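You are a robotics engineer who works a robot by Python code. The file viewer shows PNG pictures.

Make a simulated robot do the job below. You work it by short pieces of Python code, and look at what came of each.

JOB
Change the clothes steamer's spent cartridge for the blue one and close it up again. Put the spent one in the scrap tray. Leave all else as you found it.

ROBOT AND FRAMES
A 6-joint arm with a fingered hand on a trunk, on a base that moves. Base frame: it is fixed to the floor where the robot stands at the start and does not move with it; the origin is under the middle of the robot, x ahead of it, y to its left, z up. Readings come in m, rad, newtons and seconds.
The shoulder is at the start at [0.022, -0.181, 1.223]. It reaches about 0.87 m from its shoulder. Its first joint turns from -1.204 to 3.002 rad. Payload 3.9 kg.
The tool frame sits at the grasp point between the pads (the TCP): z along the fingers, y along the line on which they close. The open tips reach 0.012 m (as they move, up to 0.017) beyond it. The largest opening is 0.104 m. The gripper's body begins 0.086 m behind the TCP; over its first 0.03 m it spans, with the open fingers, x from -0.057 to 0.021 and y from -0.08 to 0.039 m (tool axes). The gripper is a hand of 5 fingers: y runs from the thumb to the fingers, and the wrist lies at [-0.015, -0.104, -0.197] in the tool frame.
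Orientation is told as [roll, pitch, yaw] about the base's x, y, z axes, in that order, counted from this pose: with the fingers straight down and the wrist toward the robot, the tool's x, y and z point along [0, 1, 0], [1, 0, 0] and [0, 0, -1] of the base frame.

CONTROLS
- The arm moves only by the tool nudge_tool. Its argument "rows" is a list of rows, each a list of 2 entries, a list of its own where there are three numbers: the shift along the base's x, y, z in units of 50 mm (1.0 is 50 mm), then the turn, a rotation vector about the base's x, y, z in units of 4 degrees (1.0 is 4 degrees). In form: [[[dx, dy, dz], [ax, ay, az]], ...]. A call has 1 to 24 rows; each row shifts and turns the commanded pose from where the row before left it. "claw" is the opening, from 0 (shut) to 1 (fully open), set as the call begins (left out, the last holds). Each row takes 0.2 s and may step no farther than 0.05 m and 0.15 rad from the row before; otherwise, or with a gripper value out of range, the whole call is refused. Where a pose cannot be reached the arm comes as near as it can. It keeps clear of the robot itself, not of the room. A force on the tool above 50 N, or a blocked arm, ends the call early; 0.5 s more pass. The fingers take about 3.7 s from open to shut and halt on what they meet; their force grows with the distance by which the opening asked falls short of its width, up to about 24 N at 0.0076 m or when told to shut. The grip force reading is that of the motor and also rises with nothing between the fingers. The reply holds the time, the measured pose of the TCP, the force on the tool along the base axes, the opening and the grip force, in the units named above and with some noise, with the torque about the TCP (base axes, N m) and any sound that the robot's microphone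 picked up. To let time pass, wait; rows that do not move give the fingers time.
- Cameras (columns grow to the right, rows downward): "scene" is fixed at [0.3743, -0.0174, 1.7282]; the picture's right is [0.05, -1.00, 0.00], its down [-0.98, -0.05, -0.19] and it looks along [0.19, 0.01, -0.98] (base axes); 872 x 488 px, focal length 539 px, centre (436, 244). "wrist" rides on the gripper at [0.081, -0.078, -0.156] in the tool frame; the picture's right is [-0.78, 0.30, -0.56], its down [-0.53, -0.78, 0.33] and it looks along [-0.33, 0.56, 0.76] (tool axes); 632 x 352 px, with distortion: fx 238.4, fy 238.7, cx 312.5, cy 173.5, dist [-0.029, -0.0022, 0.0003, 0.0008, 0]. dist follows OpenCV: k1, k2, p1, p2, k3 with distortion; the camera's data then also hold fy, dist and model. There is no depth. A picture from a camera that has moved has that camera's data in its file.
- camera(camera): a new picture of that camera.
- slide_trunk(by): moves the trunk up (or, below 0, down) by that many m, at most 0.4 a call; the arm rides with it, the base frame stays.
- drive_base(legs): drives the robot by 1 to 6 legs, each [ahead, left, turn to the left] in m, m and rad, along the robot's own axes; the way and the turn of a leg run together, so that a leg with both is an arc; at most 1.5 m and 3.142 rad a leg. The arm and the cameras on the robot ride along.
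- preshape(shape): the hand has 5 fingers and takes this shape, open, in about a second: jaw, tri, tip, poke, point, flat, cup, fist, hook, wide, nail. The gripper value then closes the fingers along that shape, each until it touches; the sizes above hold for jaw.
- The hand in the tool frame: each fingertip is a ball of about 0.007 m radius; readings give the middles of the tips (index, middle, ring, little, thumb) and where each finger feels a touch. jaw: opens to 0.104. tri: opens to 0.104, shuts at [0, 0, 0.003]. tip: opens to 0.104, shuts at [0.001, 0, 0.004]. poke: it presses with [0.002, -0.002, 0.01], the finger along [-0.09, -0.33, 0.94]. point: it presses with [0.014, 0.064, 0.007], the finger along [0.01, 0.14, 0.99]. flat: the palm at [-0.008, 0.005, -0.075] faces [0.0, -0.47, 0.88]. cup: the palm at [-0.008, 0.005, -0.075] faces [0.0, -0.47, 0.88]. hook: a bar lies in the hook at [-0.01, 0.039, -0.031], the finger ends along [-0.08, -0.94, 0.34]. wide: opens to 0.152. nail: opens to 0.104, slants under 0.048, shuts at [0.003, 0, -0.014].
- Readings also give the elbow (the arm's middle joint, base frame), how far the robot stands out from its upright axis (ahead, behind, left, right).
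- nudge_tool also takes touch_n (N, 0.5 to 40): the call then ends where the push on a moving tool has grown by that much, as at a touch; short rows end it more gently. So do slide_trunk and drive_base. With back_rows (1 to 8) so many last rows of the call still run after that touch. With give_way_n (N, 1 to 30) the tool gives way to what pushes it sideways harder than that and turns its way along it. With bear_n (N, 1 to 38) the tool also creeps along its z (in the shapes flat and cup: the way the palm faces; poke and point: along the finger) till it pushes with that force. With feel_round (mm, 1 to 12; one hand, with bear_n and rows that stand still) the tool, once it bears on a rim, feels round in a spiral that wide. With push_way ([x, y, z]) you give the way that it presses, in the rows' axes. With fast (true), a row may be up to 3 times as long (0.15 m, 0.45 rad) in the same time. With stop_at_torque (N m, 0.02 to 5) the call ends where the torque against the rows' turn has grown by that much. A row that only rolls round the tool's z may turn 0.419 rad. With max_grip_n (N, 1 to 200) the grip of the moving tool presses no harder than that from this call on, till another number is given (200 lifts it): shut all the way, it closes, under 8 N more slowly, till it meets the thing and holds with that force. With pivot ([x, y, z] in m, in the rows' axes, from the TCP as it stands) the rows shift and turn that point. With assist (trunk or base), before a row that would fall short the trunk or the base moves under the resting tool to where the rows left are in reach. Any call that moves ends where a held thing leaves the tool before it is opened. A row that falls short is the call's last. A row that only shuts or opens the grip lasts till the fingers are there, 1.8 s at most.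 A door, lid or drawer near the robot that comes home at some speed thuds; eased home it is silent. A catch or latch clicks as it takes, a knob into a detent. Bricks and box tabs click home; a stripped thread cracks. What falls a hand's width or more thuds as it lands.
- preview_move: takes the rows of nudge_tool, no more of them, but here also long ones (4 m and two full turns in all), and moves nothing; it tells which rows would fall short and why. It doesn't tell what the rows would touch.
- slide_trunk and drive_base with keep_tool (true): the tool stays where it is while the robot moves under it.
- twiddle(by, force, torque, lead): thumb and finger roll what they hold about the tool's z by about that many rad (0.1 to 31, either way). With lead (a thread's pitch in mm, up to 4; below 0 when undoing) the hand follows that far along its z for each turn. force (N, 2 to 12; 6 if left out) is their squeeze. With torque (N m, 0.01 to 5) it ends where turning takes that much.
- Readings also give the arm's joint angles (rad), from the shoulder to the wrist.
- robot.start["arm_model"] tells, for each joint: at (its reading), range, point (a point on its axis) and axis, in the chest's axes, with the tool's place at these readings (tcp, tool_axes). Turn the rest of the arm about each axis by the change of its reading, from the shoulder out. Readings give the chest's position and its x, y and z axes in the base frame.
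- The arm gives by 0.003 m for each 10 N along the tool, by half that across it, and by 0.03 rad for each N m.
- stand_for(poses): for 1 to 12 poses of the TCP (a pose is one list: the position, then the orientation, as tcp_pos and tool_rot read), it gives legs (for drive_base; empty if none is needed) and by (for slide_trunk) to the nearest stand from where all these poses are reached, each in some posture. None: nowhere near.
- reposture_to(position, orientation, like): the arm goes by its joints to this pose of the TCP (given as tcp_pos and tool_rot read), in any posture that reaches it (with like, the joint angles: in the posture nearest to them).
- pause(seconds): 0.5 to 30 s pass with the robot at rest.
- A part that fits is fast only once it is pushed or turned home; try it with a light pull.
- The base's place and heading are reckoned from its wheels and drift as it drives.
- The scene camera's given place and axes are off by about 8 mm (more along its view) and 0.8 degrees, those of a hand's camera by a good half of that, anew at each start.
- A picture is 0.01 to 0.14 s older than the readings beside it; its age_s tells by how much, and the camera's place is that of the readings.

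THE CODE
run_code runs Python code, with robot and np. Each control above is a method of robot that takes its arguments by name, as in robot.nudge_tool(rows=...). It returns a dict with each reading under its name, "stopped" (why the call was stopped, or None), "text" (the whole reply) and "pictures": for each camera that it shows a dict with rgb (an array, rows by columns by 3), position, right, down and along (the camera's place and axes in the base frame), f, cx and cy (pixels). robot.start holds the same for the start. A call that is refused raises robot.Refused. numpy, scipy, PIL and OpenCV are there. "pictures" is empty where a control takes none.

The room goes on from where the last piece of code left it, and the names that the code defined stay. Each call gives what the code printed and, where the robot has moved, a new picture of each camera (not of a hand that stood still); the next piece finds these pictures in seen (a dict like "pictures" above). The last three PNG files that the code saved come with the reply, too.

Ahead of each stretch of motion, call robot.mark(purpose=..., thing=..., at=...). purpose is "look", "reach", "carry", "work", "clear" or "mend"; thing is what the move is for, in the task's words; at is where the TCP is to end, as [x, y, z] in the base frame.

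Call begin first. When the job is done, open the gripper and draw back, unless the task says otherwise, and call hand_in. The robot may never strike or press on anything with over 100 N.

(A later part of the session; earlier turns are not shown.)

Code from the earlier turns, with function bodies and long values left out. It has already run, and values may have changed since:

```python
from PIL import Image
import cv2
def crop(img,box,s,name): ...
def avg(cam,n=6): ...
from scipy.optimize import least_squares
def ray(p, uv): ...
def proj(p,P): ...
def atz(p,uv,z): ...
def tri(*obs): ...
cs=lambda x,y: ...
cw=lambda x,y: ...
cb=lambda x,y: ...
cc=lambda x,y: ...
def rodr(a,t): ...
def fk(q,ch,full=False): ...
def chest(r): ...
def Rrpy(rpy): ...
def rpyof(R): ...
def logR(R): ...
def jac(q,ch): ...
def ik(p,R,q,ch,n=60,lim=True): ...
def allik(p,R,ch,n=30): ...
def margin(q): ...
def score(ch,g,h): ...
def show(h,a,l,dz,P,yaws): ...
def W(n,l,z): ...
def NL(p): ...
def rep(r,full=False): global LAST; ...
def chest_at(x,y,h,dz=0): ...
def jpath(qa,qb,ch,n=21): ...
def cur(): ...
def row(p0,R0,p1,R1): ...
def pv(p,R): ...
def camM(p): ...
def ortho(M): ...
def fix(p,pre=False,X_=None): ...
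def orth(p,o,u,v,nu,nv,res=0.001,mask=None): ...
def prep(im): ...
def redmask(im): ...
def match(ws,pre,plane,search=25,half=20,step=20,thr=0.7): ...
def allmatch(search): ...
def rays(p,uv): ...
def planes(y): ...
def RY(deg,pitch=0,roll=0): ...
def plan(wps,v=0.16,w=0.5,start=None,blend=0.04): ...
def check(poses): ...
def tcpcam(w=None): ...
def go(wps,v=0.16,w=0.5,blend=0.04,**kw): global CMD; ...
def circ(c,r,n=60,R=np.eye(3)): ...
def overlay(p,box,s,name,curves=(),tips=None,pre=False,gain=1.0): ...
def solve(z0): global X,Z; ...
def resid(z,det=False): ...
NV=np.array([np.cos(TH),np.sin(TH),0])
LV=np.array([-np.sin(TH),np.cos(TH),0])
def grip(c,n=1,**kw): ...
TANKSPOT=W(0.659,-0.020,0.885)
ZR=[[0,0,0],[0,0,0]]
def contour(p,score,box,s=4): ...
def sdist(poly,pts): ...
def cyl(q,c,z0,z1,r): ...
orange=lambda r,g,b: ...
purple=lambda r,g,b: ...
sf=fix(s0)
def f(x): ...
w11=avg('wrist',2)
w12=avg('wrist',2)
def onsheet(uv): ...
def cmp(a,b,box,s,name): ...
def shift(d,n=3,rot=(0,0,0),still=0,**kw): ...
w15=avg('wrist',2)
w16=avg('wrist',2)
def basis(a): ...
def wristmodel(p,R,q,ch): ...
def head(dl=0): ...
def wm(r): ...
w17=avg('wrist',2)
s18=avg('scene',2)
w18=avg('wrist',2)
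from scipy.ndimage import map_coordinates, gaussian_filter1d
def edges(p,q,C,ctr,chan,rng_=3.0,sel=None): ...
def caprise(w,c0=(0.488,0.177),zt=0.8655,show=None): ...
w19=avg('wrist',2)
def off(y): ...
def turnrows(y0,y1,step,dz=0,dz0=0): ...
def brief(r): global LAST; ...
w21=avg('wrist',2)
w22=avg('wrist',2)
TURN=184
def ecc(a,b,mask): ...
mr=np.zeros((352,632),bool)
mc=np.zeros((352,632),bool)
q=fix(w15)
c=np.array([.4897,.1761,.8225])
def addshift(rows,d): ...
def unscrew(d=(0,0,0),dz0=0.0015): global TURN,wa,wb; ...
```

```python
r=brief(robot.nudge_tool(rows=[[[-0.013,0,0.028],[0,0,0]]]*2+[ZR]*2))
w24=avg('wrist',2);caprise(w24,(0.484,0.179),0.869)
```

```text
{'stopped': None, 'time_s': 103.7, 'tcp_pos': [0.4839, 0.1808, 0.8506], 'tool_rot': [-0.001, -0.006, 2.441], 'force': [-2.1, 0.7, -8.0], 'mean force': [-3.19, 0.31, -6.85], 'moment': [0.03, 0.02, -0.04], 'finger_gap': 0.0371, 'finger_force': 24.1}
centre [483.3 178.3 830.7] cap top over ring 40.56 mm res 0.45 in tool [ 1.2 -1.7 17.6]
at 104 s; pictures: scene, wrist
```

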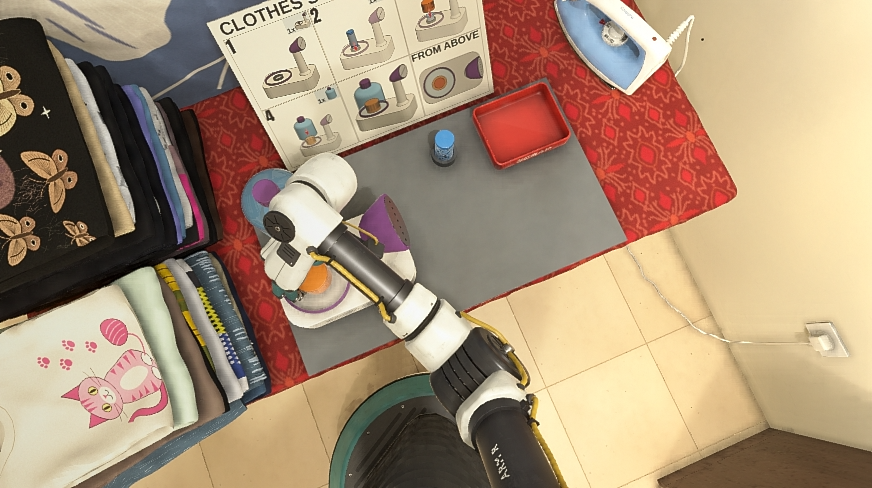

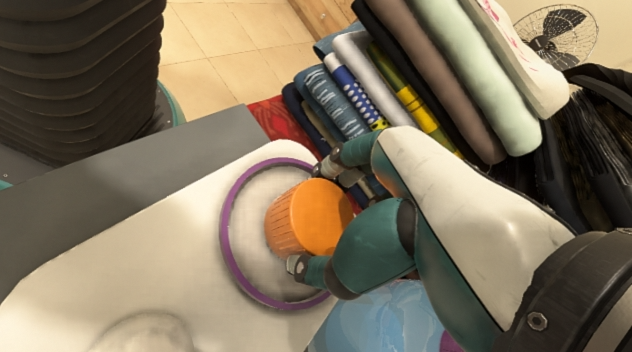

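```python
unscrew((0.0,-0.0005,-0.005),0.0028)
for n,w in dict(wa=wa,wb=wb).items():
    a,b=ecc(w15,w,mr),ecc(w15,w,mc);print(n,a,b,b-a)
```

```text
{'stopped': None, 'time_s': 106.9, 'tcp_pos': [0.4838, 0.1805, 0.8484], 'tool_rot': [-0.001, -0.006, 2.441], 'force': [-0.5, 0.7, 1.1], 'mean force': [-0.4, -0.09, -0.3], 'moment': [0.02, 0.03, 0.0], 'finger_gap': 0.0687, 'finger_force': 0.0}
{'stopped': None, 'time_s': 110.0, 'tcp_pos': [0.4831, 0.1743, 0.8466], 'tool_rot': [0.002, 0.001, 0.835], 'force': [0.0, -0.6, -0.1], 'moment': [-0.01, 0.0, -0.01], 'finger_gap': 0.0687, 'finger_force': 0.1}
centre [485.  175.2 832.2] cap top over ring 35.89 mm res 0.26 in tool [-0.9  1.  14.9]
{'stopped': None, 'time_s': 112.4, 'tcp_pos': [0.484, 0.1746, 0.8476], 'tool_rot': [0.0, 0.0, 0.838], 'force': [0.8, -0.3, 2.5], 'mean force': [0.47, -0.3, 0.36], 'moment': [-0.02, 0.0, -0.08], 'finger_gap': 0.0403, 'finger_force': 24.0}
centre [485.  175.  832.3] cap top over ring 35.45 mm res 0.32 in tool [-1.2  0.6 15.3]
{'stopped': None, 'time_s': 116.0, 'tcp_pos': [0.4834, 0.1799, 0.848], 'tool_rot': [-0.001, -0.001, 2.443], 'force': [0.6, -2.8, -4.8], 'mean force': [1.23, -2.69, -4.43], 'moment': [-0.03, -0.06, -0.06], 'finger_gap': 0.0386, 'finger_force': 24.2}
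centre [483.5 177.6 830.7] cap top over ring 40.68 mm res 0.37 in tool [-0.1 -0.9 16.4]
turned 552
wa [ 2.18  -1.709] [ 3.21  -2.314] [ 1.03  -0.605]
wb [-0.648  0.297] [ 1.488 -2.099] [ 2.136 -2.396]
at 116 s; pictures: scene, wrist, a.png
```

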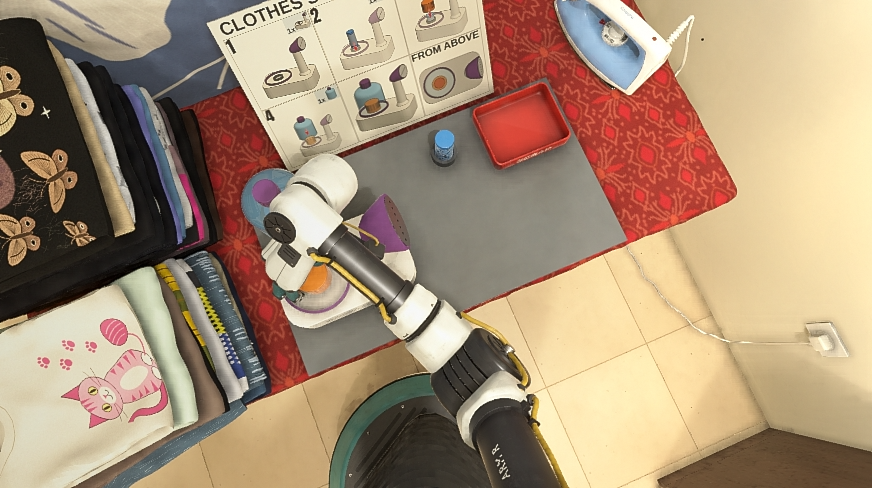

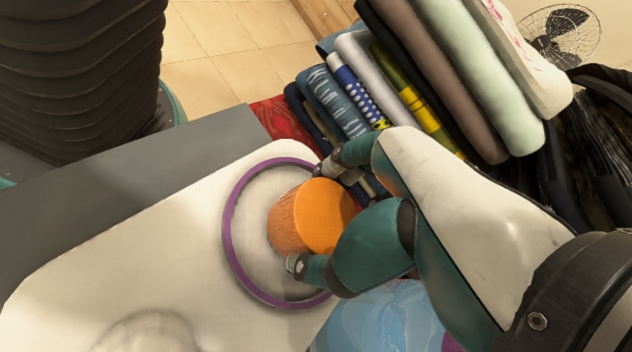

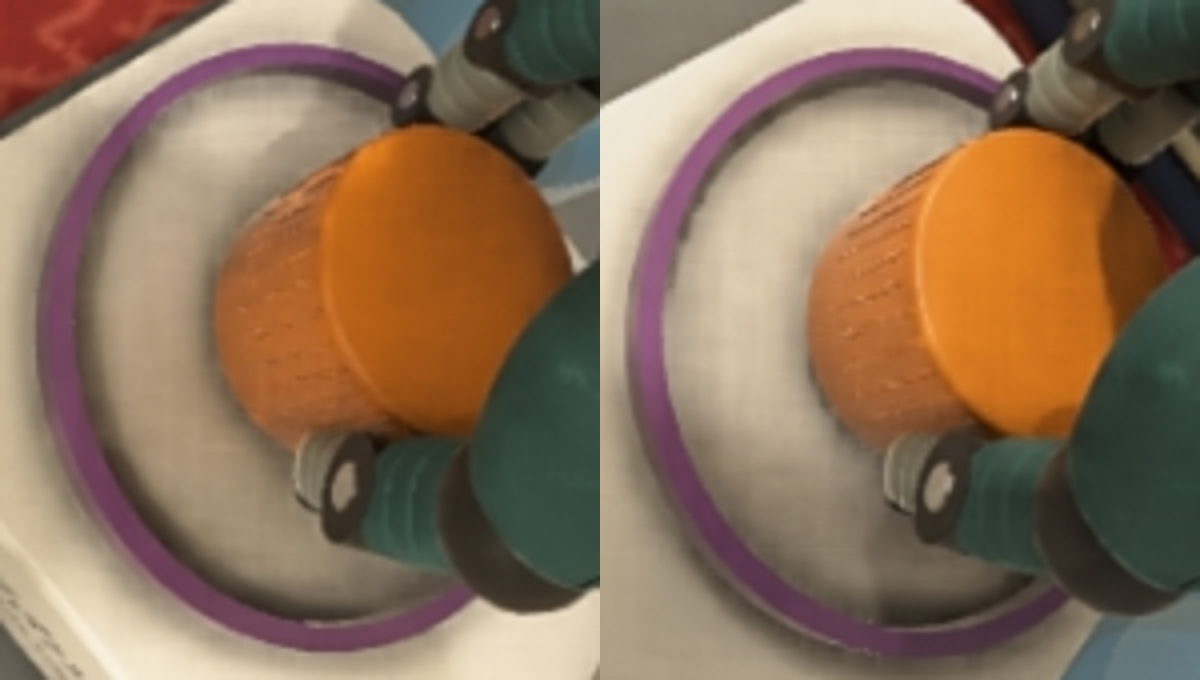

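```python
unscrew((0.0012,0.0,-0.002),0.003)
for n,w in dict(wa=wa,wb=wb).items():
    a,b=ecc(w15,w,mr),ecc(w15,w,mc);print(n,a,b,b-a)
```

```text
{'stopped': None, 'time_s': 119.2, 'tcp_pos': [0.4828, 0.178, 0.8493], 'tool_rot': [-0.001, -0.003, 2.442], 'force': [0.7, -0.5, 0.5], 'mean force': [0.12, -0.16, -0.4], 'moment': [0.01, 0.01, 0.0], 'finger_gap': 0.0699, 'finger_force': 0.0}
{'stopped': None, 'time_s': 123.0, 'tcp_pos': [0.4867, 0.1764, 0.848], 'tool_rot': [0.003, -0.002, 0.835], 'force': [0.5, 0.2, 0.7], 'moment': [0.01, -0.01, 0.02], 'finger_gap': 0.0699, 'finger_force': 0.0}
centre [485.8 174.9 830.9] cap top over ring 36.65 mm res 0.28 in tool [-0.  -1.5 15.7]
{'stopped': None, 'time_s': 124.9, 'tcp_pos': [0.4862, 0.1767, 0.8475], 'tool_rot': [0.003, 0.0, 0.835], 'force': [0.0, -0.1, 0.6], 'mean force': [0.3, 0.01, 0.02], 'moment': [-0.03, 0.05, 0.02], 'finger_gap': 0.0408, 'finger_force': 23.8}
centre [485.7 174.9 830.7] cap top over ring 37.86 mm res 0.48 in tool [-0.5 -1.4 15.4]
{'stopped': None, 'time_s': 128.4, 'tcp_pos': [0.4838, 0.1803, 0.8491], 'tool_rot': [-0.002, -0.009, 2.438], 'force': [-2.1, -0.1, -6.9], 'mean force': [-2.44, -0.35, -6.05], 'moment': [-0.02, -0.05, -0.01], 'finger_gap': 0.0384, 'finger_force': 24.1}
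centre [484.3 177.9 831. ] cap top over ring 40.81 mm res 0.32 in tool [ 0.5 -1.3 16.4]
turned 644
wa [0.348 0.766] [ 2.321 -0.497] [ 1.972 -1.263]
wb [-1.717  0.555] [ 0.979 -1.771] [ 2.696 -2.326]
at 128 s; pictures: scene, wrist, a.png
```

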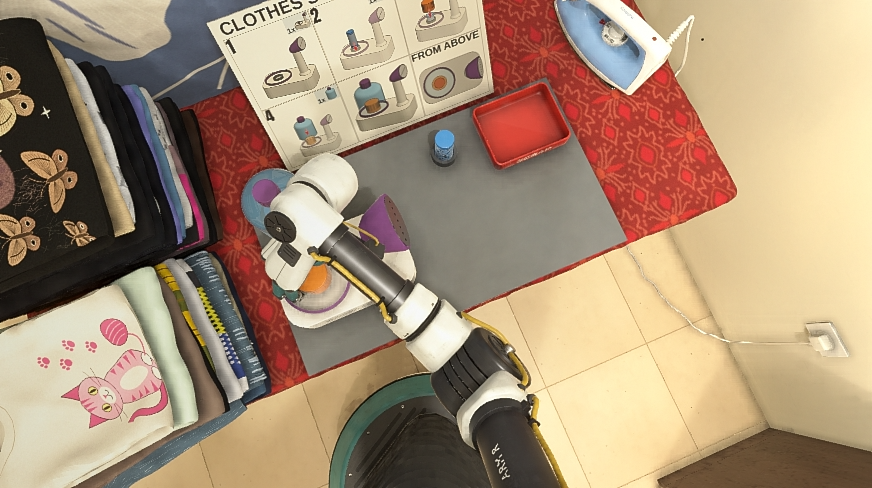

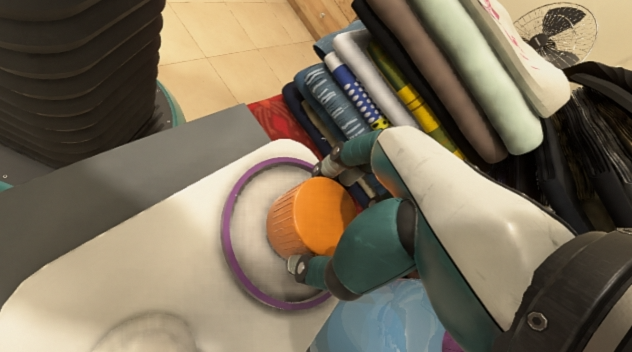

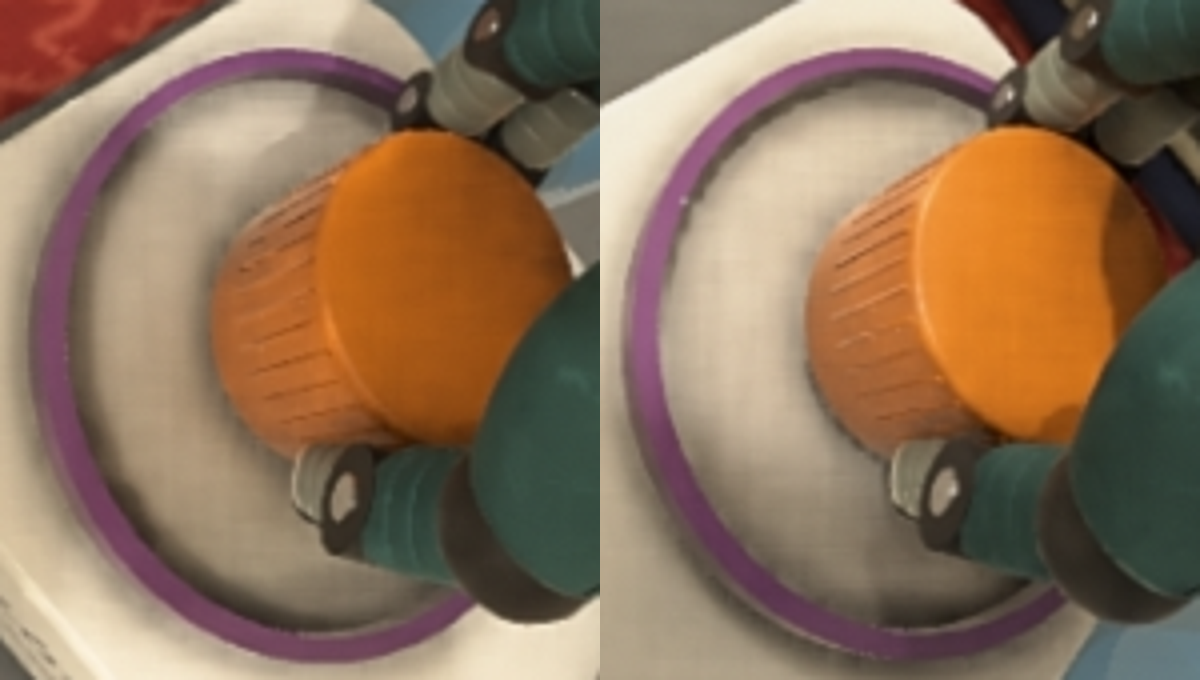

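```python
unscrew((-0.0003,0.0,-0.003),0.003)
for n,w in dict(wa=wa,wb=wb).items():
    a,b=ecc(w15,w,mr),ecc(w15,w,mc);print(n,a,b,b-a)
```

```text
{'stopped': None, 'time_s': 131.1, 'tcp_pos': [0.4839, 0.1804, 0.8491], 'tool_rot': [0.0, -0.009, 2.436], 'force': [-0.2, 0.4, -0.7], 'mean force': [-0.45, -0.05, -0.58], 'moment': [0.0, 0.04, 0.01], 'finger_gap': 0.0688, 'finger_force': 0.1}
{'stopped': None, 'time_s': 134.1, 'tcp_pos': [0.484, 0.1764, 0.8477], 'tool_rot': [0.002, -0.003, 0.835], 'force': [-0.2, 0.8, -0.4], 'moment': [0.0, 0.0, 0.02], 'finger_gap': 0.0688, 'finger_force': 0.1}
centre [485.2 175.8 831. ] cap top over ring 36.73 mm res 0.35 in tool [-1.1 -0.1 16.2]
{'stopped': None, 'time_s': 136.4, 'tcp_pos': [0.4839, 0.1745, 0.8491], 'tool_rot': [0.001, -0.003, 0.835], 'force': [-1.8, -1.8, 1.2], 'mean force': [-0.05, -0.24, 0.15], 'moment': [-0.02, 0.03, 0.02], 'finger_gap': 0.0401, 'finger_force': 24.3}
centre [486.3 173.7 831.2] cap top over ring 36.59 mm res 0.63 in tool [-0.6  0.5 16. ]
{'stopped': None, 'time_s': 140.0, 'tcp_pos': [0.4831, 0.1802, 0.8517], 'tool_rot': [-0.001, -0.006, 2.437], 'force': [0.4, -0.7, -0.7], 'mean force': [-0.09, -0.76, -0.41], 'moment': [-0.02, 0.01, -0.02], 'finger_gap': 0.0391, 'finger_force': 24.5}
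centre [483.6 179.5 830. ] cap top over ring 39.47 mm res 0.27 in tool [ 0.3 -0.4 19.1]
turned 736
wa [ 0.205 -1.076] [ 2.171 -2.102] [ 1.966 -1.026]
wb [-1.65  0.19] [ 1.887 -2.776] [ 3.537 -2.966]
at 140 s; pictures: scene, wrist, a.png
```

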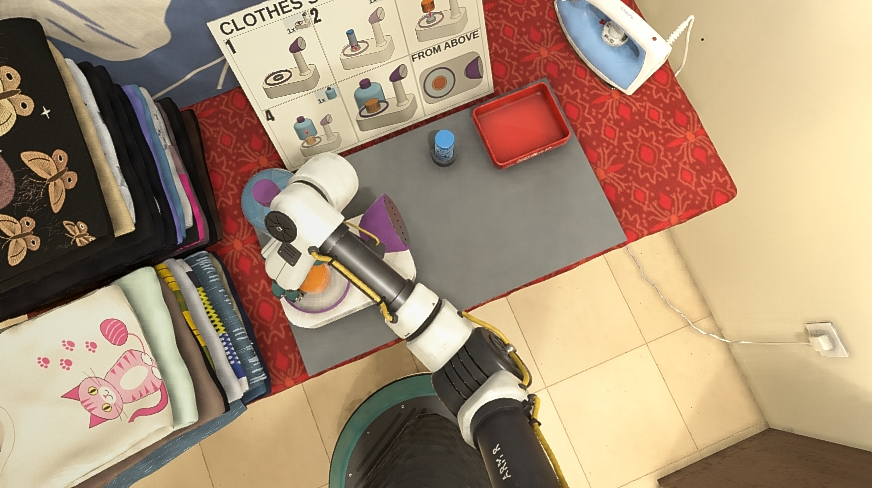

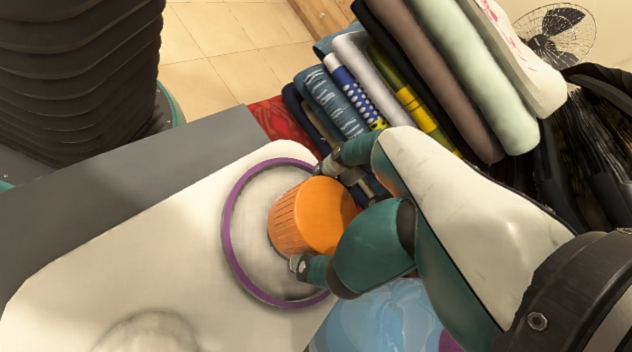

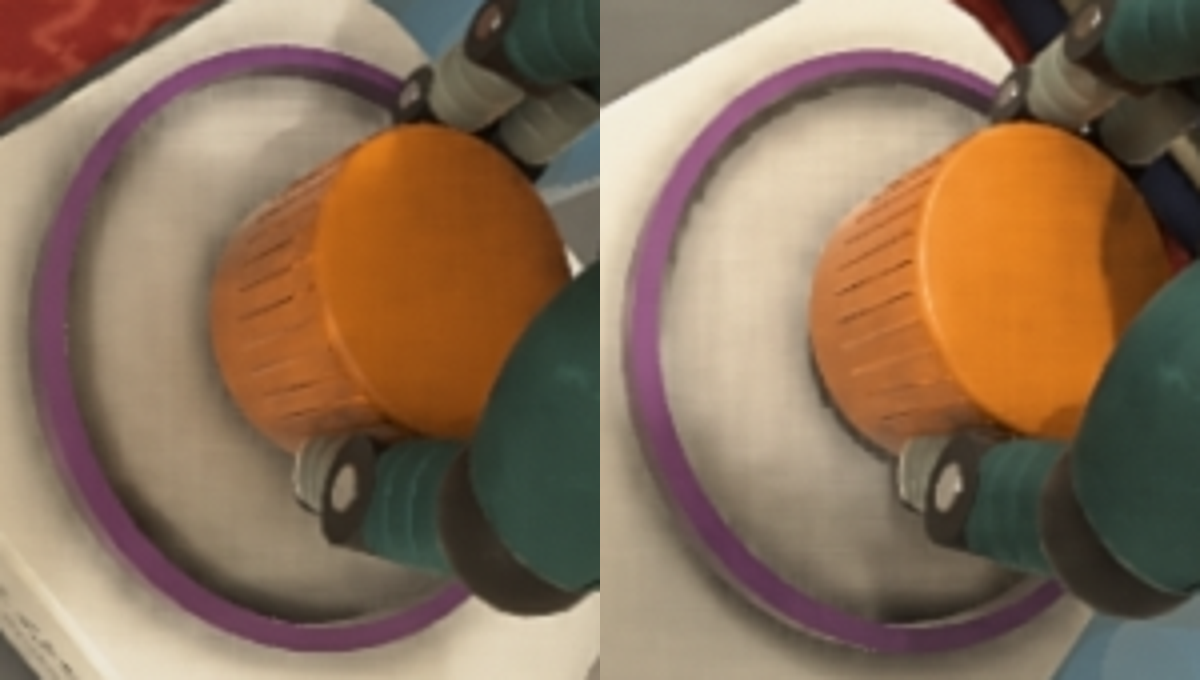

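```python
CAPFREE=dict(tcp=np.array([0.4831,0.1802,0.8517]),yaw=140,w=wb)
CAPSPOT=W(0.51,-0.385,0.783)
robot.mark(purpose='carry',thing='orange cap, to the free mat on the right',at=[float(x) for x in CAPSPOT])
CMD=(np.array([0.4831,0.1800,0.851]),RY(140))
wp=[(CMD[0]+[0,0,0.016],RY(140)),(CMD[0]+[0.0005,-0.0005,0.045],RY(128))]
print(check(plan(wp,0.025)[1]))
r=go(wp,v=0.025,w=0.3,touch_n=4)
w25=avg('wrist',2);s25=avg('scene',2)
crop(w25['rgb'],(200,140,380,320),5,'a.png');crop(s25['rgb'],(260,220,370,330),8,'b.png')
```

```text
err 0.0000 smin 0.102 margin 0.23 q2min 0.31
{'stopped': None, 'time_s': 142.9, 'tcp_pos': [0.4857, 0.1797, 0.8948], 'tool_rot': [0.0, -0.004, 2.229], 'force': [-0.2, 0.1, 0.2], 'moment': [0.01, -0.01, -0.02], 'finger_gap': 0.0393, 'finger_force': 23.5, 'shape': 'tri', 'fingertips': [[0.0085, 0.029, 0.0039], [-0.0081, 0.0269, 0.0042], [-0.0255, -0.0041, -0.0648], [-0.0365, -0.0051, -0.0709], [0.0006, -0.0316, 0.0033]], 'touch': [[0.0083, 0.0245, 0.0036], [-0.0061, 0.0233, 0.0041], None, None, [0.0003, -0.0272, 0.0028]], 'joint angles': [0.281, 0.377, 0.0, 1.693, 1.009, -1.703, -1.094], "joints allow a turn about the tool's z of": [1.396, -0.349]}
  cmd [0.4836, 0.1795, 0.896] cam-tcp [0.4854, 0.1791, 0.8934] [-0.002 -0.003  2.228]
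at 143 s; pictures: scene, wrist, a.png, b.png
```

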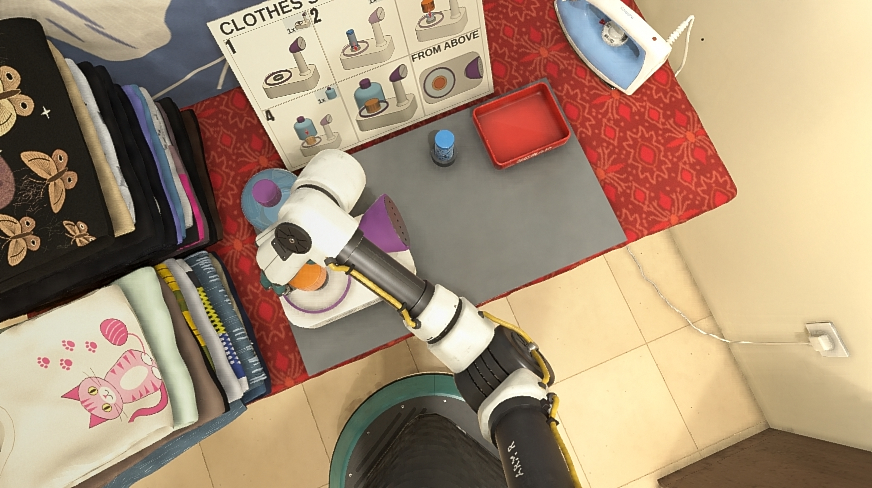

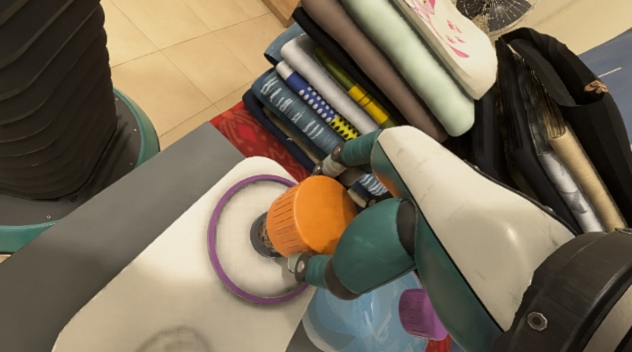

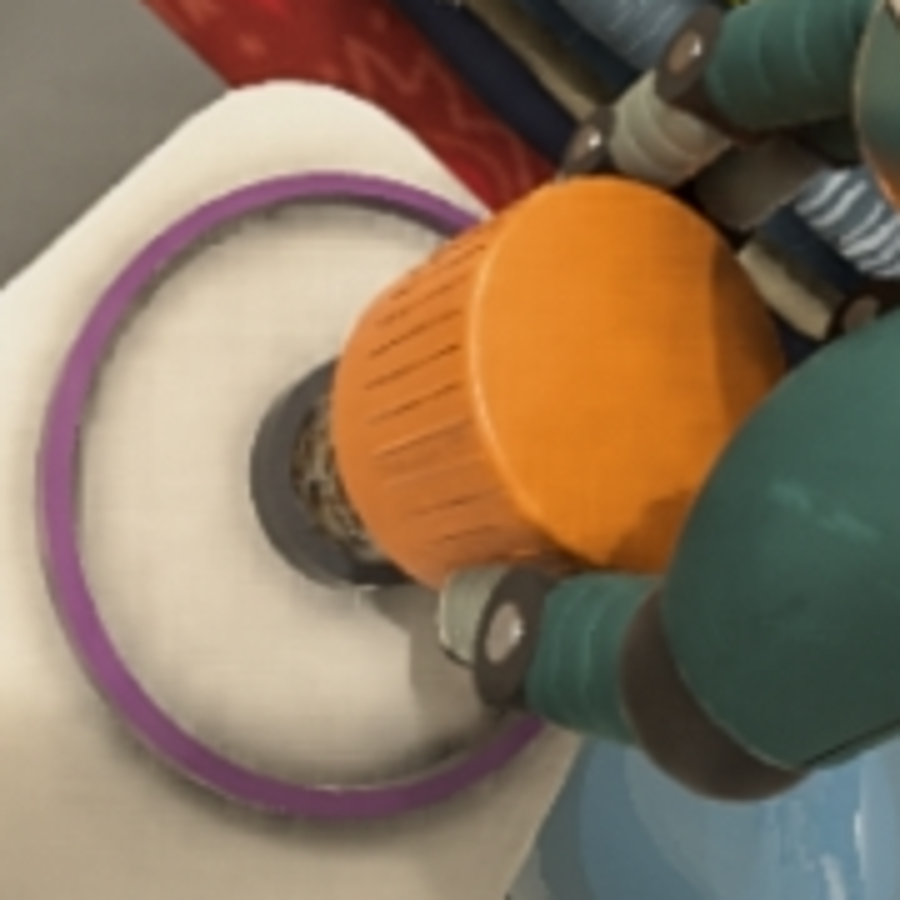

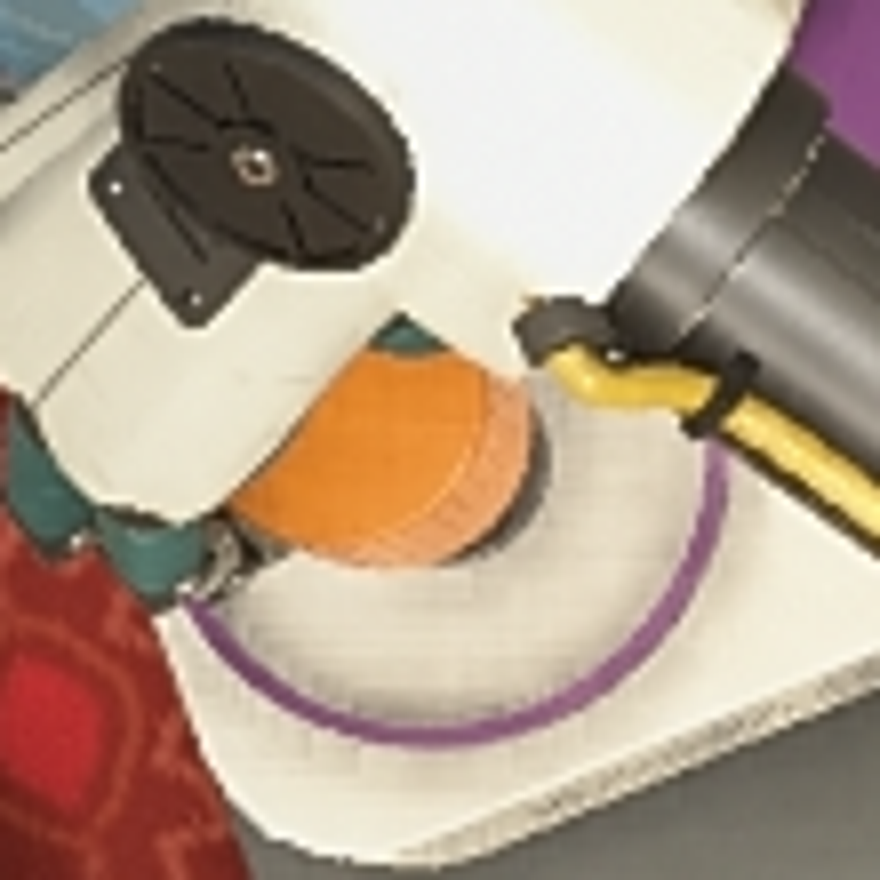

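```python
from scipy.spatial import cKDTree
ZM=0.761
def cylpts(c,z0,z1,r):
    return np.vstack([circ([c[0],c[1],z],r,30) for z in np.linspace(z0,z1,max(2,int((z1-z0)/0.01)))]+[circ([c[0],c[1],z1],r*k,20) for k in(0.3,0.65)])
def boxpts(n0,n1,l0,l1,z0,z1):
    g=np.array(np.meshgrid(*[np.linspace(a,b,max(2,int(abs(b-a)/0.01))) for a,b in((n0,n1),(l0,l1),(z0,z1))])).reshape(3,-1).T
    return g[:,:1]*NV+g[:,1:2]*LV+g[:,2:]*[0,0,1]
BLUE=np.array([0.727,-0.039,0.837])
OBS=dict(head=np.vstack(head(0.007)+[cylpts(W(0.515,-0.165,0),0.82,0.95,0.022)]),
 deck=boxpts(0.441,0.589,-0.196,0.036,0.77,0.8225),
 tank=np.vstack([cylpts(TANKSPOT,ZM,0.868,0.056),cylpts(TANKSPOT,0.868,0.906,0.02)]),
 blue=cylpts(BLUE,ZM,0.84,0.018),
 tray=np.vstack([boxpts(0.586,0.586,-0.553,-0.408,0.77,0.795),boxpts(0.699,0.699,-0.553,-0.408,0.77,0.795),boxpts(0.586,0.699,-0.408,-0.408,0.77,0.795),boxpts(0.586,0.699,-0.553,-0.553,0.77,0.795)]),
 sheet=np.array([W(0.729+0.152*t,l,0.764+0.258*t) for t in np.linspace(0,1,30) for l in np.linspace(-0.465,-0.05,40)]),
 stacks=np.vstack([boxpts(0.37,0.64,0.11,0.14,0.76,0.985),boxpts(0.65,0.87,0.085,0.12,0.76,1.03)]))
TREES={k:cKDTree(v) for k,v in OBS.items()}
def handballs(gap,held=None):
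    g=gap/2+0.007
    B=[(0.009,g,0.003,0.008),(-0.009,g,0.003,0.008),(0,-g,0.003,0.009),(0.01,g+0.008,-0.02,0.01),(-0.01,g+0.012,-0.025,0.011),(0.01,0.04,-0.045,0.013),(-0.012,0.042,-0.05,0.013),(-0.03,0.02,-0.035,0.015),(-0.045,0.012,-0.045,0.014),(0,-g-0.004,-0.025,0.011),(0,-0.042,-0.05,0.014),(0,-0.04,-0.08,0.02),(-0.017,0.005,-0.08,0.04),(-0.016,-0.03,-0.105,0.04),(-0.015,-0.065,-0.145,0.035),(-0.015,-0.104,-0.197,0.046),(0.085,-0.085,-0.166,0.02),(0.05,-0.085,-0.168,0.012)]
    if held: B+=[(0,0,z,held[0]) for z in np.linspace(0,held[1]-held[0]*0.5,5)]
    return np.array(B)
def clearance(poses,gap,held=None,skip=()):
    B=handballs(gap,held);out={k:(9,0) for k in TREES if k not in skip};q=np.array(LAST['joint angles']);ch=chest(LAST)
    for i,(p,R) in enumerate(poses):
        q,_,_=ik(p,R,q,ch);_,_,pts,axs=fk(q,ch,True);a6=axs[4]*np.sign(R[:,0]@axs[4]+axs[4][2]*0.5)
        arm=np.array([np.r_[pts[2]+(pts[4]+a6*0.06-pts[2])*t,0.043] for t in np.linspace(0,1,8)])
        A=np.vstack([np.c_[p+B[:,:3]@R.T,B[:,3]],arm])
        for k in out:
            d=(TREES[k].query(A[:,:3])[0]-A[:,3]);j=d.argmin()
            if d[j]<out[k][0]:out[k]=(round(float(d[j]),3),i,int(j))
    return out
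def test(wp,gap,held=None,v=0.18,w=0.7,blend=0.05,skip=(),start=None):
    rows,poses=plan(wp,v,w,blend=blend,start=start)
    print(len(rows),'rows, max step %.3f m %.3f rad'%(max(np.linalg.norm(r[0]) for r in rows)*0.05,np.radians(4*max(np.linalg.norm(r[1]) for r in rows))),check(poses),clearance(poses,gap,held,skip))
    if start is None: print(robot.preview_move(rows=rows)['text'].split('\n')[0])
YC=-15
wp=[(W(0.53,-0.05,0.97),RY(75)),(W(0.61,-0.17,1.05),RY(25)),(W(0.61,-0.32,1.0),RY(0)),(CAPSPOT+[0,0,0.08],RY(YC)),(CAPSPOT+[0,0,0.014],RY(YC))]
test(wp,0.05,(0.029,0.025))
print(NL(BLUE))
```

```text
24 rows, max step 0.039 m 0.150 rad err 0.0524 smin 0.003 margin 0.30 q2min 0.38 {'head': (0.027, 10, 2), 'deck': (0.034, 0, 22), 'tank': (0.061, 0, 22), 'blue': (0.082, 19, 22), 'tray': (0.035, 24, 3), 'sheet': (0.179, 24, 3), 'stacks': (0.083, 0, 6)}
would fall short: row 16, 17, 18, 19, 20, 21 (row 16: the arm can't take that pose from this posture; short by 0.014 m and 0.035 rad; another posture of the arm reaches the last pose; with assist the robot looks for a place from which the rows are in reach)
[ 0.65  -0.327  0.837]
at 143 s; pictures: scene, wrist
```

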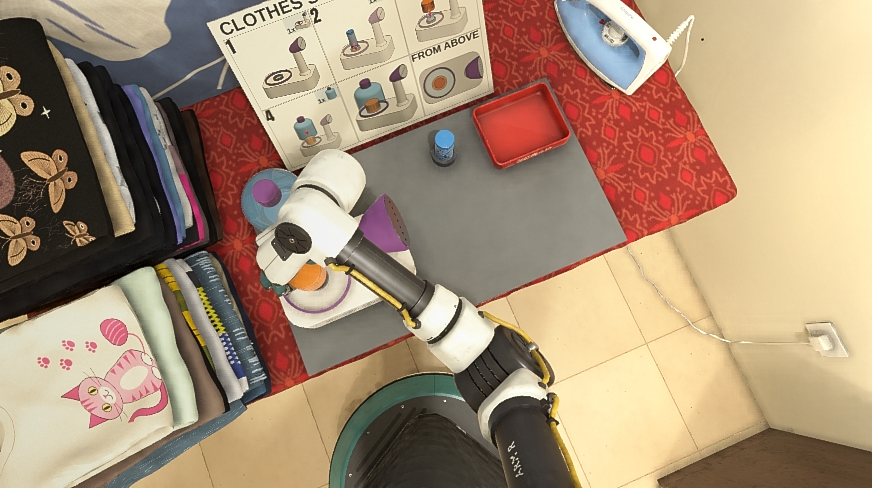

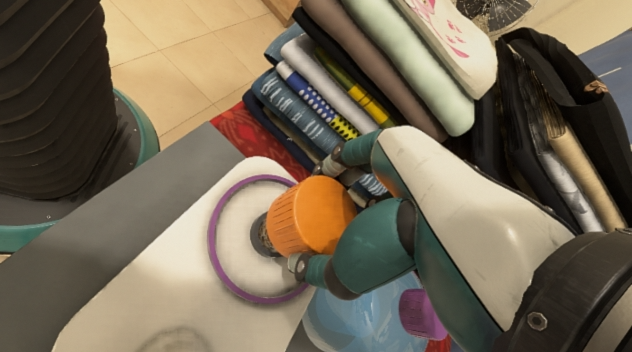

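```python
for YC,y2,y3,n3 in[(-25,15,-15,0.64),(-30,10,-20,0.65),(-35,10,-25,0.64)]:
    wp=[(W(0.53,-0.05,0.97),RY(70)),(W(0.625,-0.16,1.045),RY(y2)),(W(n3,-0.31,0.98),RY(y3)),(W(0.54,-0.38,0.86),RY(YC)),(CAPSPOT+[0,0,0.04],RY(YC)),(CAPSPOT+[0,0,0.014],RY(YC))]
    test(wp,0.05,(0.029,0.025),w=0.65)
    q=np.array(LAST['joint angles']);o=[]
    for p,R in plan(wp,0.18,0.65)[1]:
        q,e,s=ik(p,R,q,chest(LAST));o.append(round(float(s),3))
    print(o,q)
```

```text
24 rows, max step 0.043 m 0.155 rad err 0.0000 smin 0.056 margin 0.30 q2min 0.38 {'head': (0.032, 10, 2), 'deck': (0.034, 0, 22), 'tank': (0.061, 0, 22), 'blue': (0.052, 20, 22), 'tray': (0.037, 24, 3), 'sheet': (0.156, 18, 0), 'stacks': (0.083, 0, 6)}
every row is in reach
[0.107, 0.106, 0.103, 0.098, 0.092, 0.087, 0.082, 0.079, 0.076, 0.074, 0.072, 0.072, 0.073, 0.074, 0.074, 0.071, 0.068, 0.066, 0.062, 0.057, 0.056, 0.059, 0.069, 0.083, 0.092] [-0.414  0.73   0.     1.632  0.016 -1.176  1.671]
24 rows, max step 0.044 m 0.159 rad err 0.0000 smin 0.062 margin 0.28 q2min 0.38 {'head': (0.033, 10, 22), 'deck': (0.034, 0, 22), 'tank': (0.061, 0, 22), 'blue': (0.05, 20, 22), 'tray': (0.04, 24, 3), 'sheet': (0.15, 18, 0), 'stacks': (0.083, 0, 6)}
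every row is in reach
[0.107, 0.106, 0.103, 0.097, 0.091, 0.086, 0.082, 0.078, 0.075, 0.074, 0.073, 0.073, 0.075, 0.077, 0.079, 0.077, 0.075, 0.074, 0.07, 0.065, 0.062, 0.064, 0.071, 0.084, 0.092] [-0.377  0.707  0.     1.619  0.01  -1.244  1.711]
24 rows, max step 0.044 m 0.160 rad err 0.0000 smin 0.065 margin 0.27 q2min 0.38 {'head': (0.033, 10, 22), 'deck': (0.034, 0, 22), 'tank': (0.061, 0, 22), 'blue': (0.052, 20, 22), 'tray': (0.042, 24, 3), 'sheet': (0.157, 18, 22), 'stacks': (0.083, 0, 6)}
every row is in reach
[0.107, 0.106, 0.103, 0.097, 0.091, 0.086, 0.082, 0.078, 0.075, 0.074, 0.073, 0.073, 0.075, 0.077, 0.079, 0.077, 0.075, 0.074, 0.071, 0.067, 0.065, 0.067, 0.074, 0.085, 0.093] [-0.338  0.685  0.     1.603  0.006 -1.309  1.752]
at 143 s; pictures: scene, wrist
```

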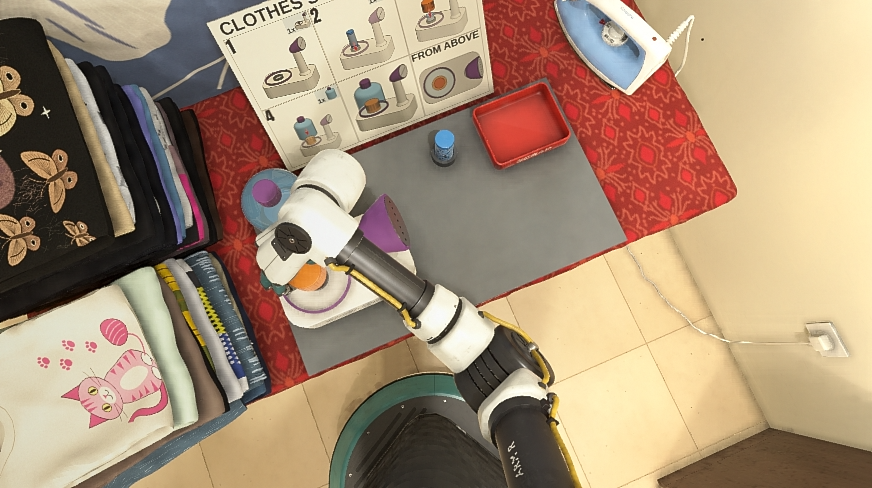

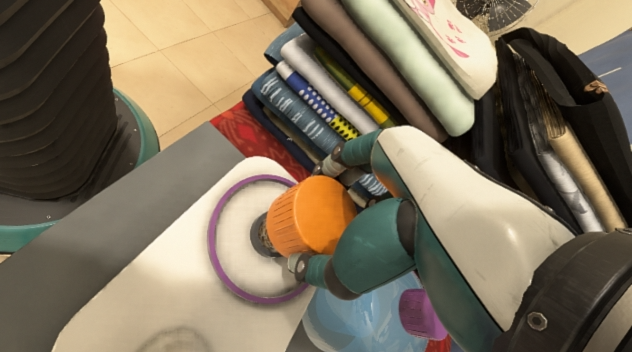

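```python
YC=-30
OVER=(W(0.625,-0.16,1.045),RY(15));MID=(W(0.65,-0.31,0.98),RY(-20))
wp=[(W(0.53,-0.05,0.97),RY(80)),OVER,MID,(W(0.54,-0.38,0.86),RY(YC)),(CAPSPOT+[0,0,0.022],RY(YC))]
test(wp,0.05,(0.029,0.025),w=0.6)
r=go(wp,v=0.18,w=0.6,blend=0.05)
w26=avg('wrist',2);s26=avg('scene',4)
if not r['stopped']:
    r=go([(CAPSPOT+[0,0,-0.008],RY(YC))],v=0.014,touch_n=2.5)
crop(s26['rgb'],(260,220,370,330),8,'b.png')
```

```text
24 rows, max step 0.046 m 0.152 rad err 0.0000 smin 0.063 margin 0.30 q2min 0.38 {'head': (0.03, 9, 2), 'deck': (0.034, 0, 22), 'tank': (0.061, 0, 22), 'blue': (0.049, 20, 22), 'tray': (0.039, 23, 0), 'sheet': (0.149, 18, 0), 'stacks': (0.083, 0, 6)}
every row is in reach
Traceback (most recent call last):
  File "code60", line 6, in <module>
    r=go(wp,v=0.18,w=0.6,blend=0.05)
  File "code26", line 35, in go
    r=rep(robot.nudge_tool(rows=rows,**kw))
          ~~~~~~~~~~~~~~~~^^^^^^^^^^^^^^^^
Refused: row 3 steps farther than a row can; nothing moved
at 143 s; pictures: scene, wrist
```

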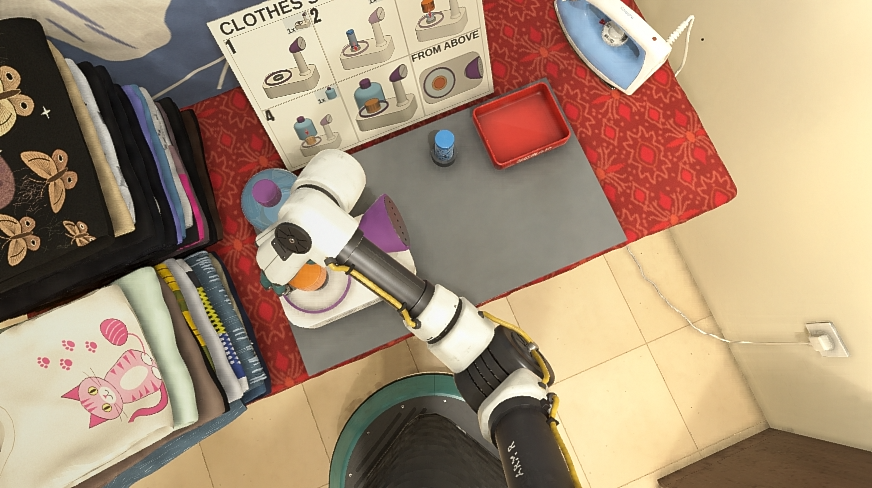

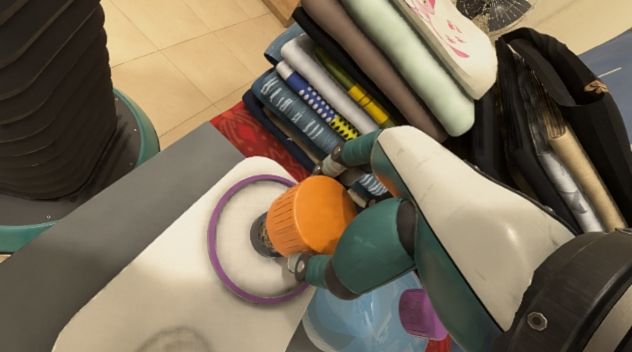

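```python
test(wp,0.05,(0.029,0.025),w=0.555)
r=go(wp,v=0.18,w=0.555,blend=0.05)
w26=avg('wrist',2);s26=avg('scene',4)
if not r['stopped']:
    r=go([(CAPSPOT+[0,0,-0.008],RY(YC))],v=0.014,touch_n=2.5)
crop(s26['rgb'],(260,220,370,330),8,'b.png')
```

```text
24 rows, max step 0.048 m 0.149 rad err 0.0000 smin 0.063 margin 0.30 q2min 0.38 {'head': (0.031, 9, 2), 'deck': (0.034, 0, 22), 'tank': (0.061, 0, 22), 'blue': (0.05, 20, 22), 'tray': (0.039, 23, 0), 'sheet': (0.149, 18, 0), 'stacks': (0.083, 0, 6)}
every row is in reach
{'stopped': None, 'time_s': 148.7, 'tcp_pos': [0.6227, -0.1468, 0.8053], 'tool_rot': [0.003, -0.001, -0.526], 'force': [-0.7, -0.3, 0.5], 'moment': [0.04, 0.0, -0.07], 'finger_gap': 0.0388, 'finger_force': 24.6, 'shape': 'tri', 'fingertips': [[0.0085, 0.029, 0.0039], [-0.0082, 0.0279, 0.0038], [-0.0255, -0.0041, -0.0648], [-0.0365, -0.0051, -0.0709], [-0.0009, -0.0301, 0.0027]], 'touch': [[0.0077, 0.0255, 0.0039], [-0.0067, 0.0243, 0.0042], None, None, [0.0014, -0.0256, 0.0019]], 'joint angles': [-0.398, 0.731, 0.0, 1.67, 0.023, -1.281, 1.731], "joints allow a turn about the tool's z of": [1.92, -1.222]}
  cmd [0.6216, -0.1482, 0.805] cam-tcp [0.6212, -0.149, 0.8036] [-0.001 -0.001 -0.526]
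{'stopped': "stopped in row 13: the force on the tool changed by as much as was asked; the commanded pose now lies on the row's line, as far along as the tool got", 'time_s': 151.8, 'tcp_pos': [0.6221, -0.148, 0.7792], 'tool_rot': [0.003, -0.001, -0.526], 'force': [0.5, -0.3, 1.0], 'moment': [0.01, 0.03, 0.02], 'finger_gap': 0.0386, 'finger_force': 23.9, 'shape': 'tri', 'fingertips': [[0.0085, 0.029, 0.0039], [-0.0077, 0.0267, 0.0044], [-0.0255, -0.0041, -0.0648], [-0.0365, -0.0051, -0.0709], [0.0009, -0.0308, 0.0028]], 'touch': [[0.0077, 0.0251, 0.0044], [-0.006, 0.0241, 0.0037], None, None, [0.001, -0.0258, 0.0025]], 'joint angles': [-0.347, 0.658, 0.0, 1.567, -0.037, -1.216, 1.695], "joints allow a turn about the tool's z of": [2.094, -1.222], 'stopped in row 13': "the force on the tool changed by as much as was asked; the commanded pose now lies on the row's line, as far along as the tool got"}
  cmd [0.6216, -0.1482, 0.775] cam-tcp [0.6233, -0.1489, 0.7786] [ 0.001 -0.001 -0.525]
at 152 s; pictures: scene, wrist, b.png
```

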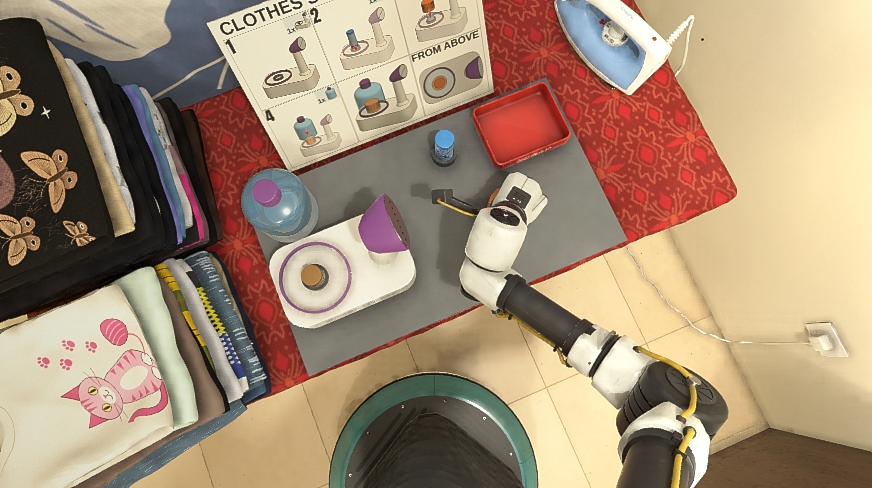

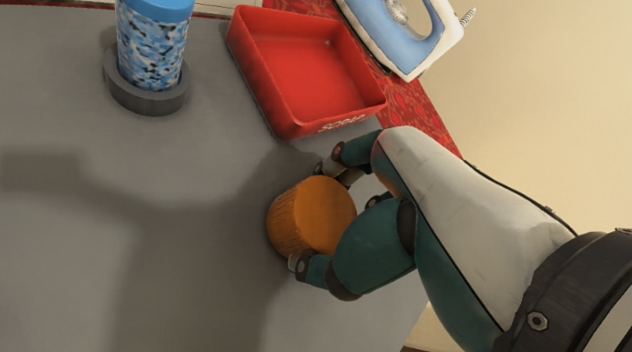

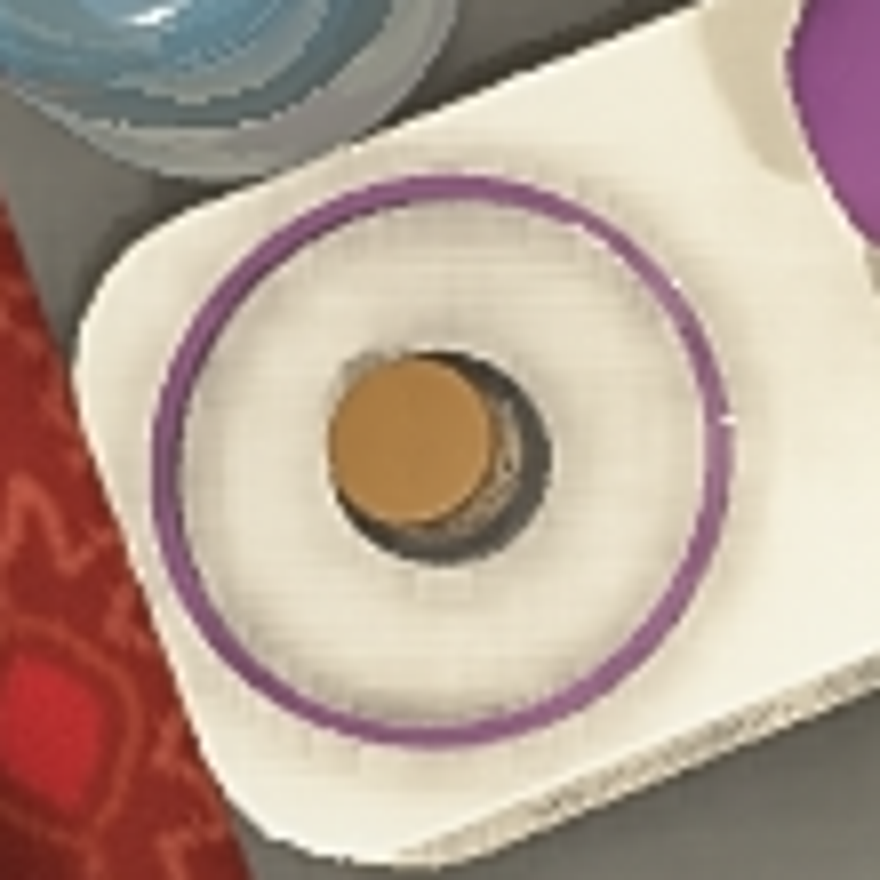

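```python
w27=avg('wrist',3);r27=LAST
CAPDOWN=np.array([0.6224,-0.1484,0.779])
print(atz(sf,(260+442/8,220+461/8),0.8265)*1000,[atz(sf,(260+411/8,220+441/8),z)*1000 for z in(0.85,0.855,0.86)])
WELL=np.array([0.4855,0.1752,0.8225])
robot.mark(purpose='clear',thing='orange cap',at=[0.6224,-0.1484,0.83])
r=grip(0.7)
CMD=(CAPDOWN.copy(),RY(YC))
YS=55
wp=[(CAPDOWN+[0,0,0.055],RY(YC)),(W(0.56,-0.37,0.875),RY(YC)),MID,OVER,(W(0.53,-0.045,0.985),RY(48)),(WELL+[0,0,0.072],RY(YS))]
test(wp,0.07,None,w=0.6,blend=0.04)
assert r['finger_gap']>0.065
robot.mark(purpose='reach',thing='spent cartridge',at=[0.4855,0.1752,0.848])
r=go(wp,v=0.18,w=0.6,blend=0.04)
w28=avg('wrist',3);s28=avg('scene',3);r28=LAST
overlay(w28,(200,150,360,310),6,'a.png',[circ(WELL+[0,0,0.008],0.0603),circ(WELL,0.0225),circ(WELL+[0,0,0.008],0.0225),circ(WELL+[0,0,0.033],0.017)])
```

```text
[482.664 175.042 826.5  ] [array([483.823, 176.298, 850.   ]), array([483.189, 175.132, 855.   ]), array([482.555, 173.965, 860.   ])]
{'stopped': None, 'time_s': 153.3, 'tcp_pos': [0.622, -0.1483, 0.7788], 'tool_rot': [0.003, -0.001, -0.526], 'force': [-0.2, 0.3, 0.5], 'mean force': [0.17, -0.06, 0.33], 'moment': [0.0, -0.04, -0.03], 'finger_gap': 0.0739, 'finger_force': 0.1, 'shape': 'tri', 'fingertips': [[0.0084, 0.0441, 0.0045], [-0.0088, 0.0438, 0.0049], [-0.0247, -0.0063, -0.0568], [-0.0364, -0.0094, -0.0626], [-0.0005, -0.0451, 0.0033]], 'joint angles': [-0.347, 0.658, 0.0, 1.567, -0.037, -1.215, 1.695], "joints allow a turn about the tool's z of": [2.094, -1.222]}
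  cam-tcp [0.6232, -0.1491, 0.7783] [ 0.001 -0.    -0.526]
22 rows, max step 0.035 m 0.116 rad err 0.0000 smin 0.066 margin 0.30 q2min 0.11 {'head': (0.039, 22, 13), 'deck': (0.06, 22, 2), 'tank': (0.045, 22, 1), 'blue': (0.067, 5, 0), 'tray': (0.028, 0, 3), 'sheet': (0.142, 8, 0), 'stacks': (0.1, 22, 3)}
every row is in reach
{'stopped': None, 'time_s': 158.3, 'tcp_pos': [0.4838, 0.175, 0.8964], 'tool_rot': [-0.002, -0.003, 0.953], 'force': [-0.2, 1.2, -0.3], 'moment': [-0.03, -0.02, 0.02], 'finger_gap': 0.0736, 'finger_force': 0.0, 'shape': 'tri', 'fingertips': [[0.0084, 0.0441, 0.0045], [-0.0088, 0.0438, 0.0049], [-0.0253, -0.0068, -0.0554], [-0.0373, -0.0086, -0.0624], [-0.0005, -0.0451, 0.0033]], 'joint angles': [0.016, 0.098, 0.0, 1.984, 0.098, -1.347, 0.009], "joints allow a turn about the tool's z of": [0.175, -1.745]}
  cmd [0.4855, 0.1752, 0.8945] cam-tcp [0.4846, 0.1746, 0.896] [-0.002 -0.003  0.954]
at 158 s; pictures: scene, wrist, a.png
```

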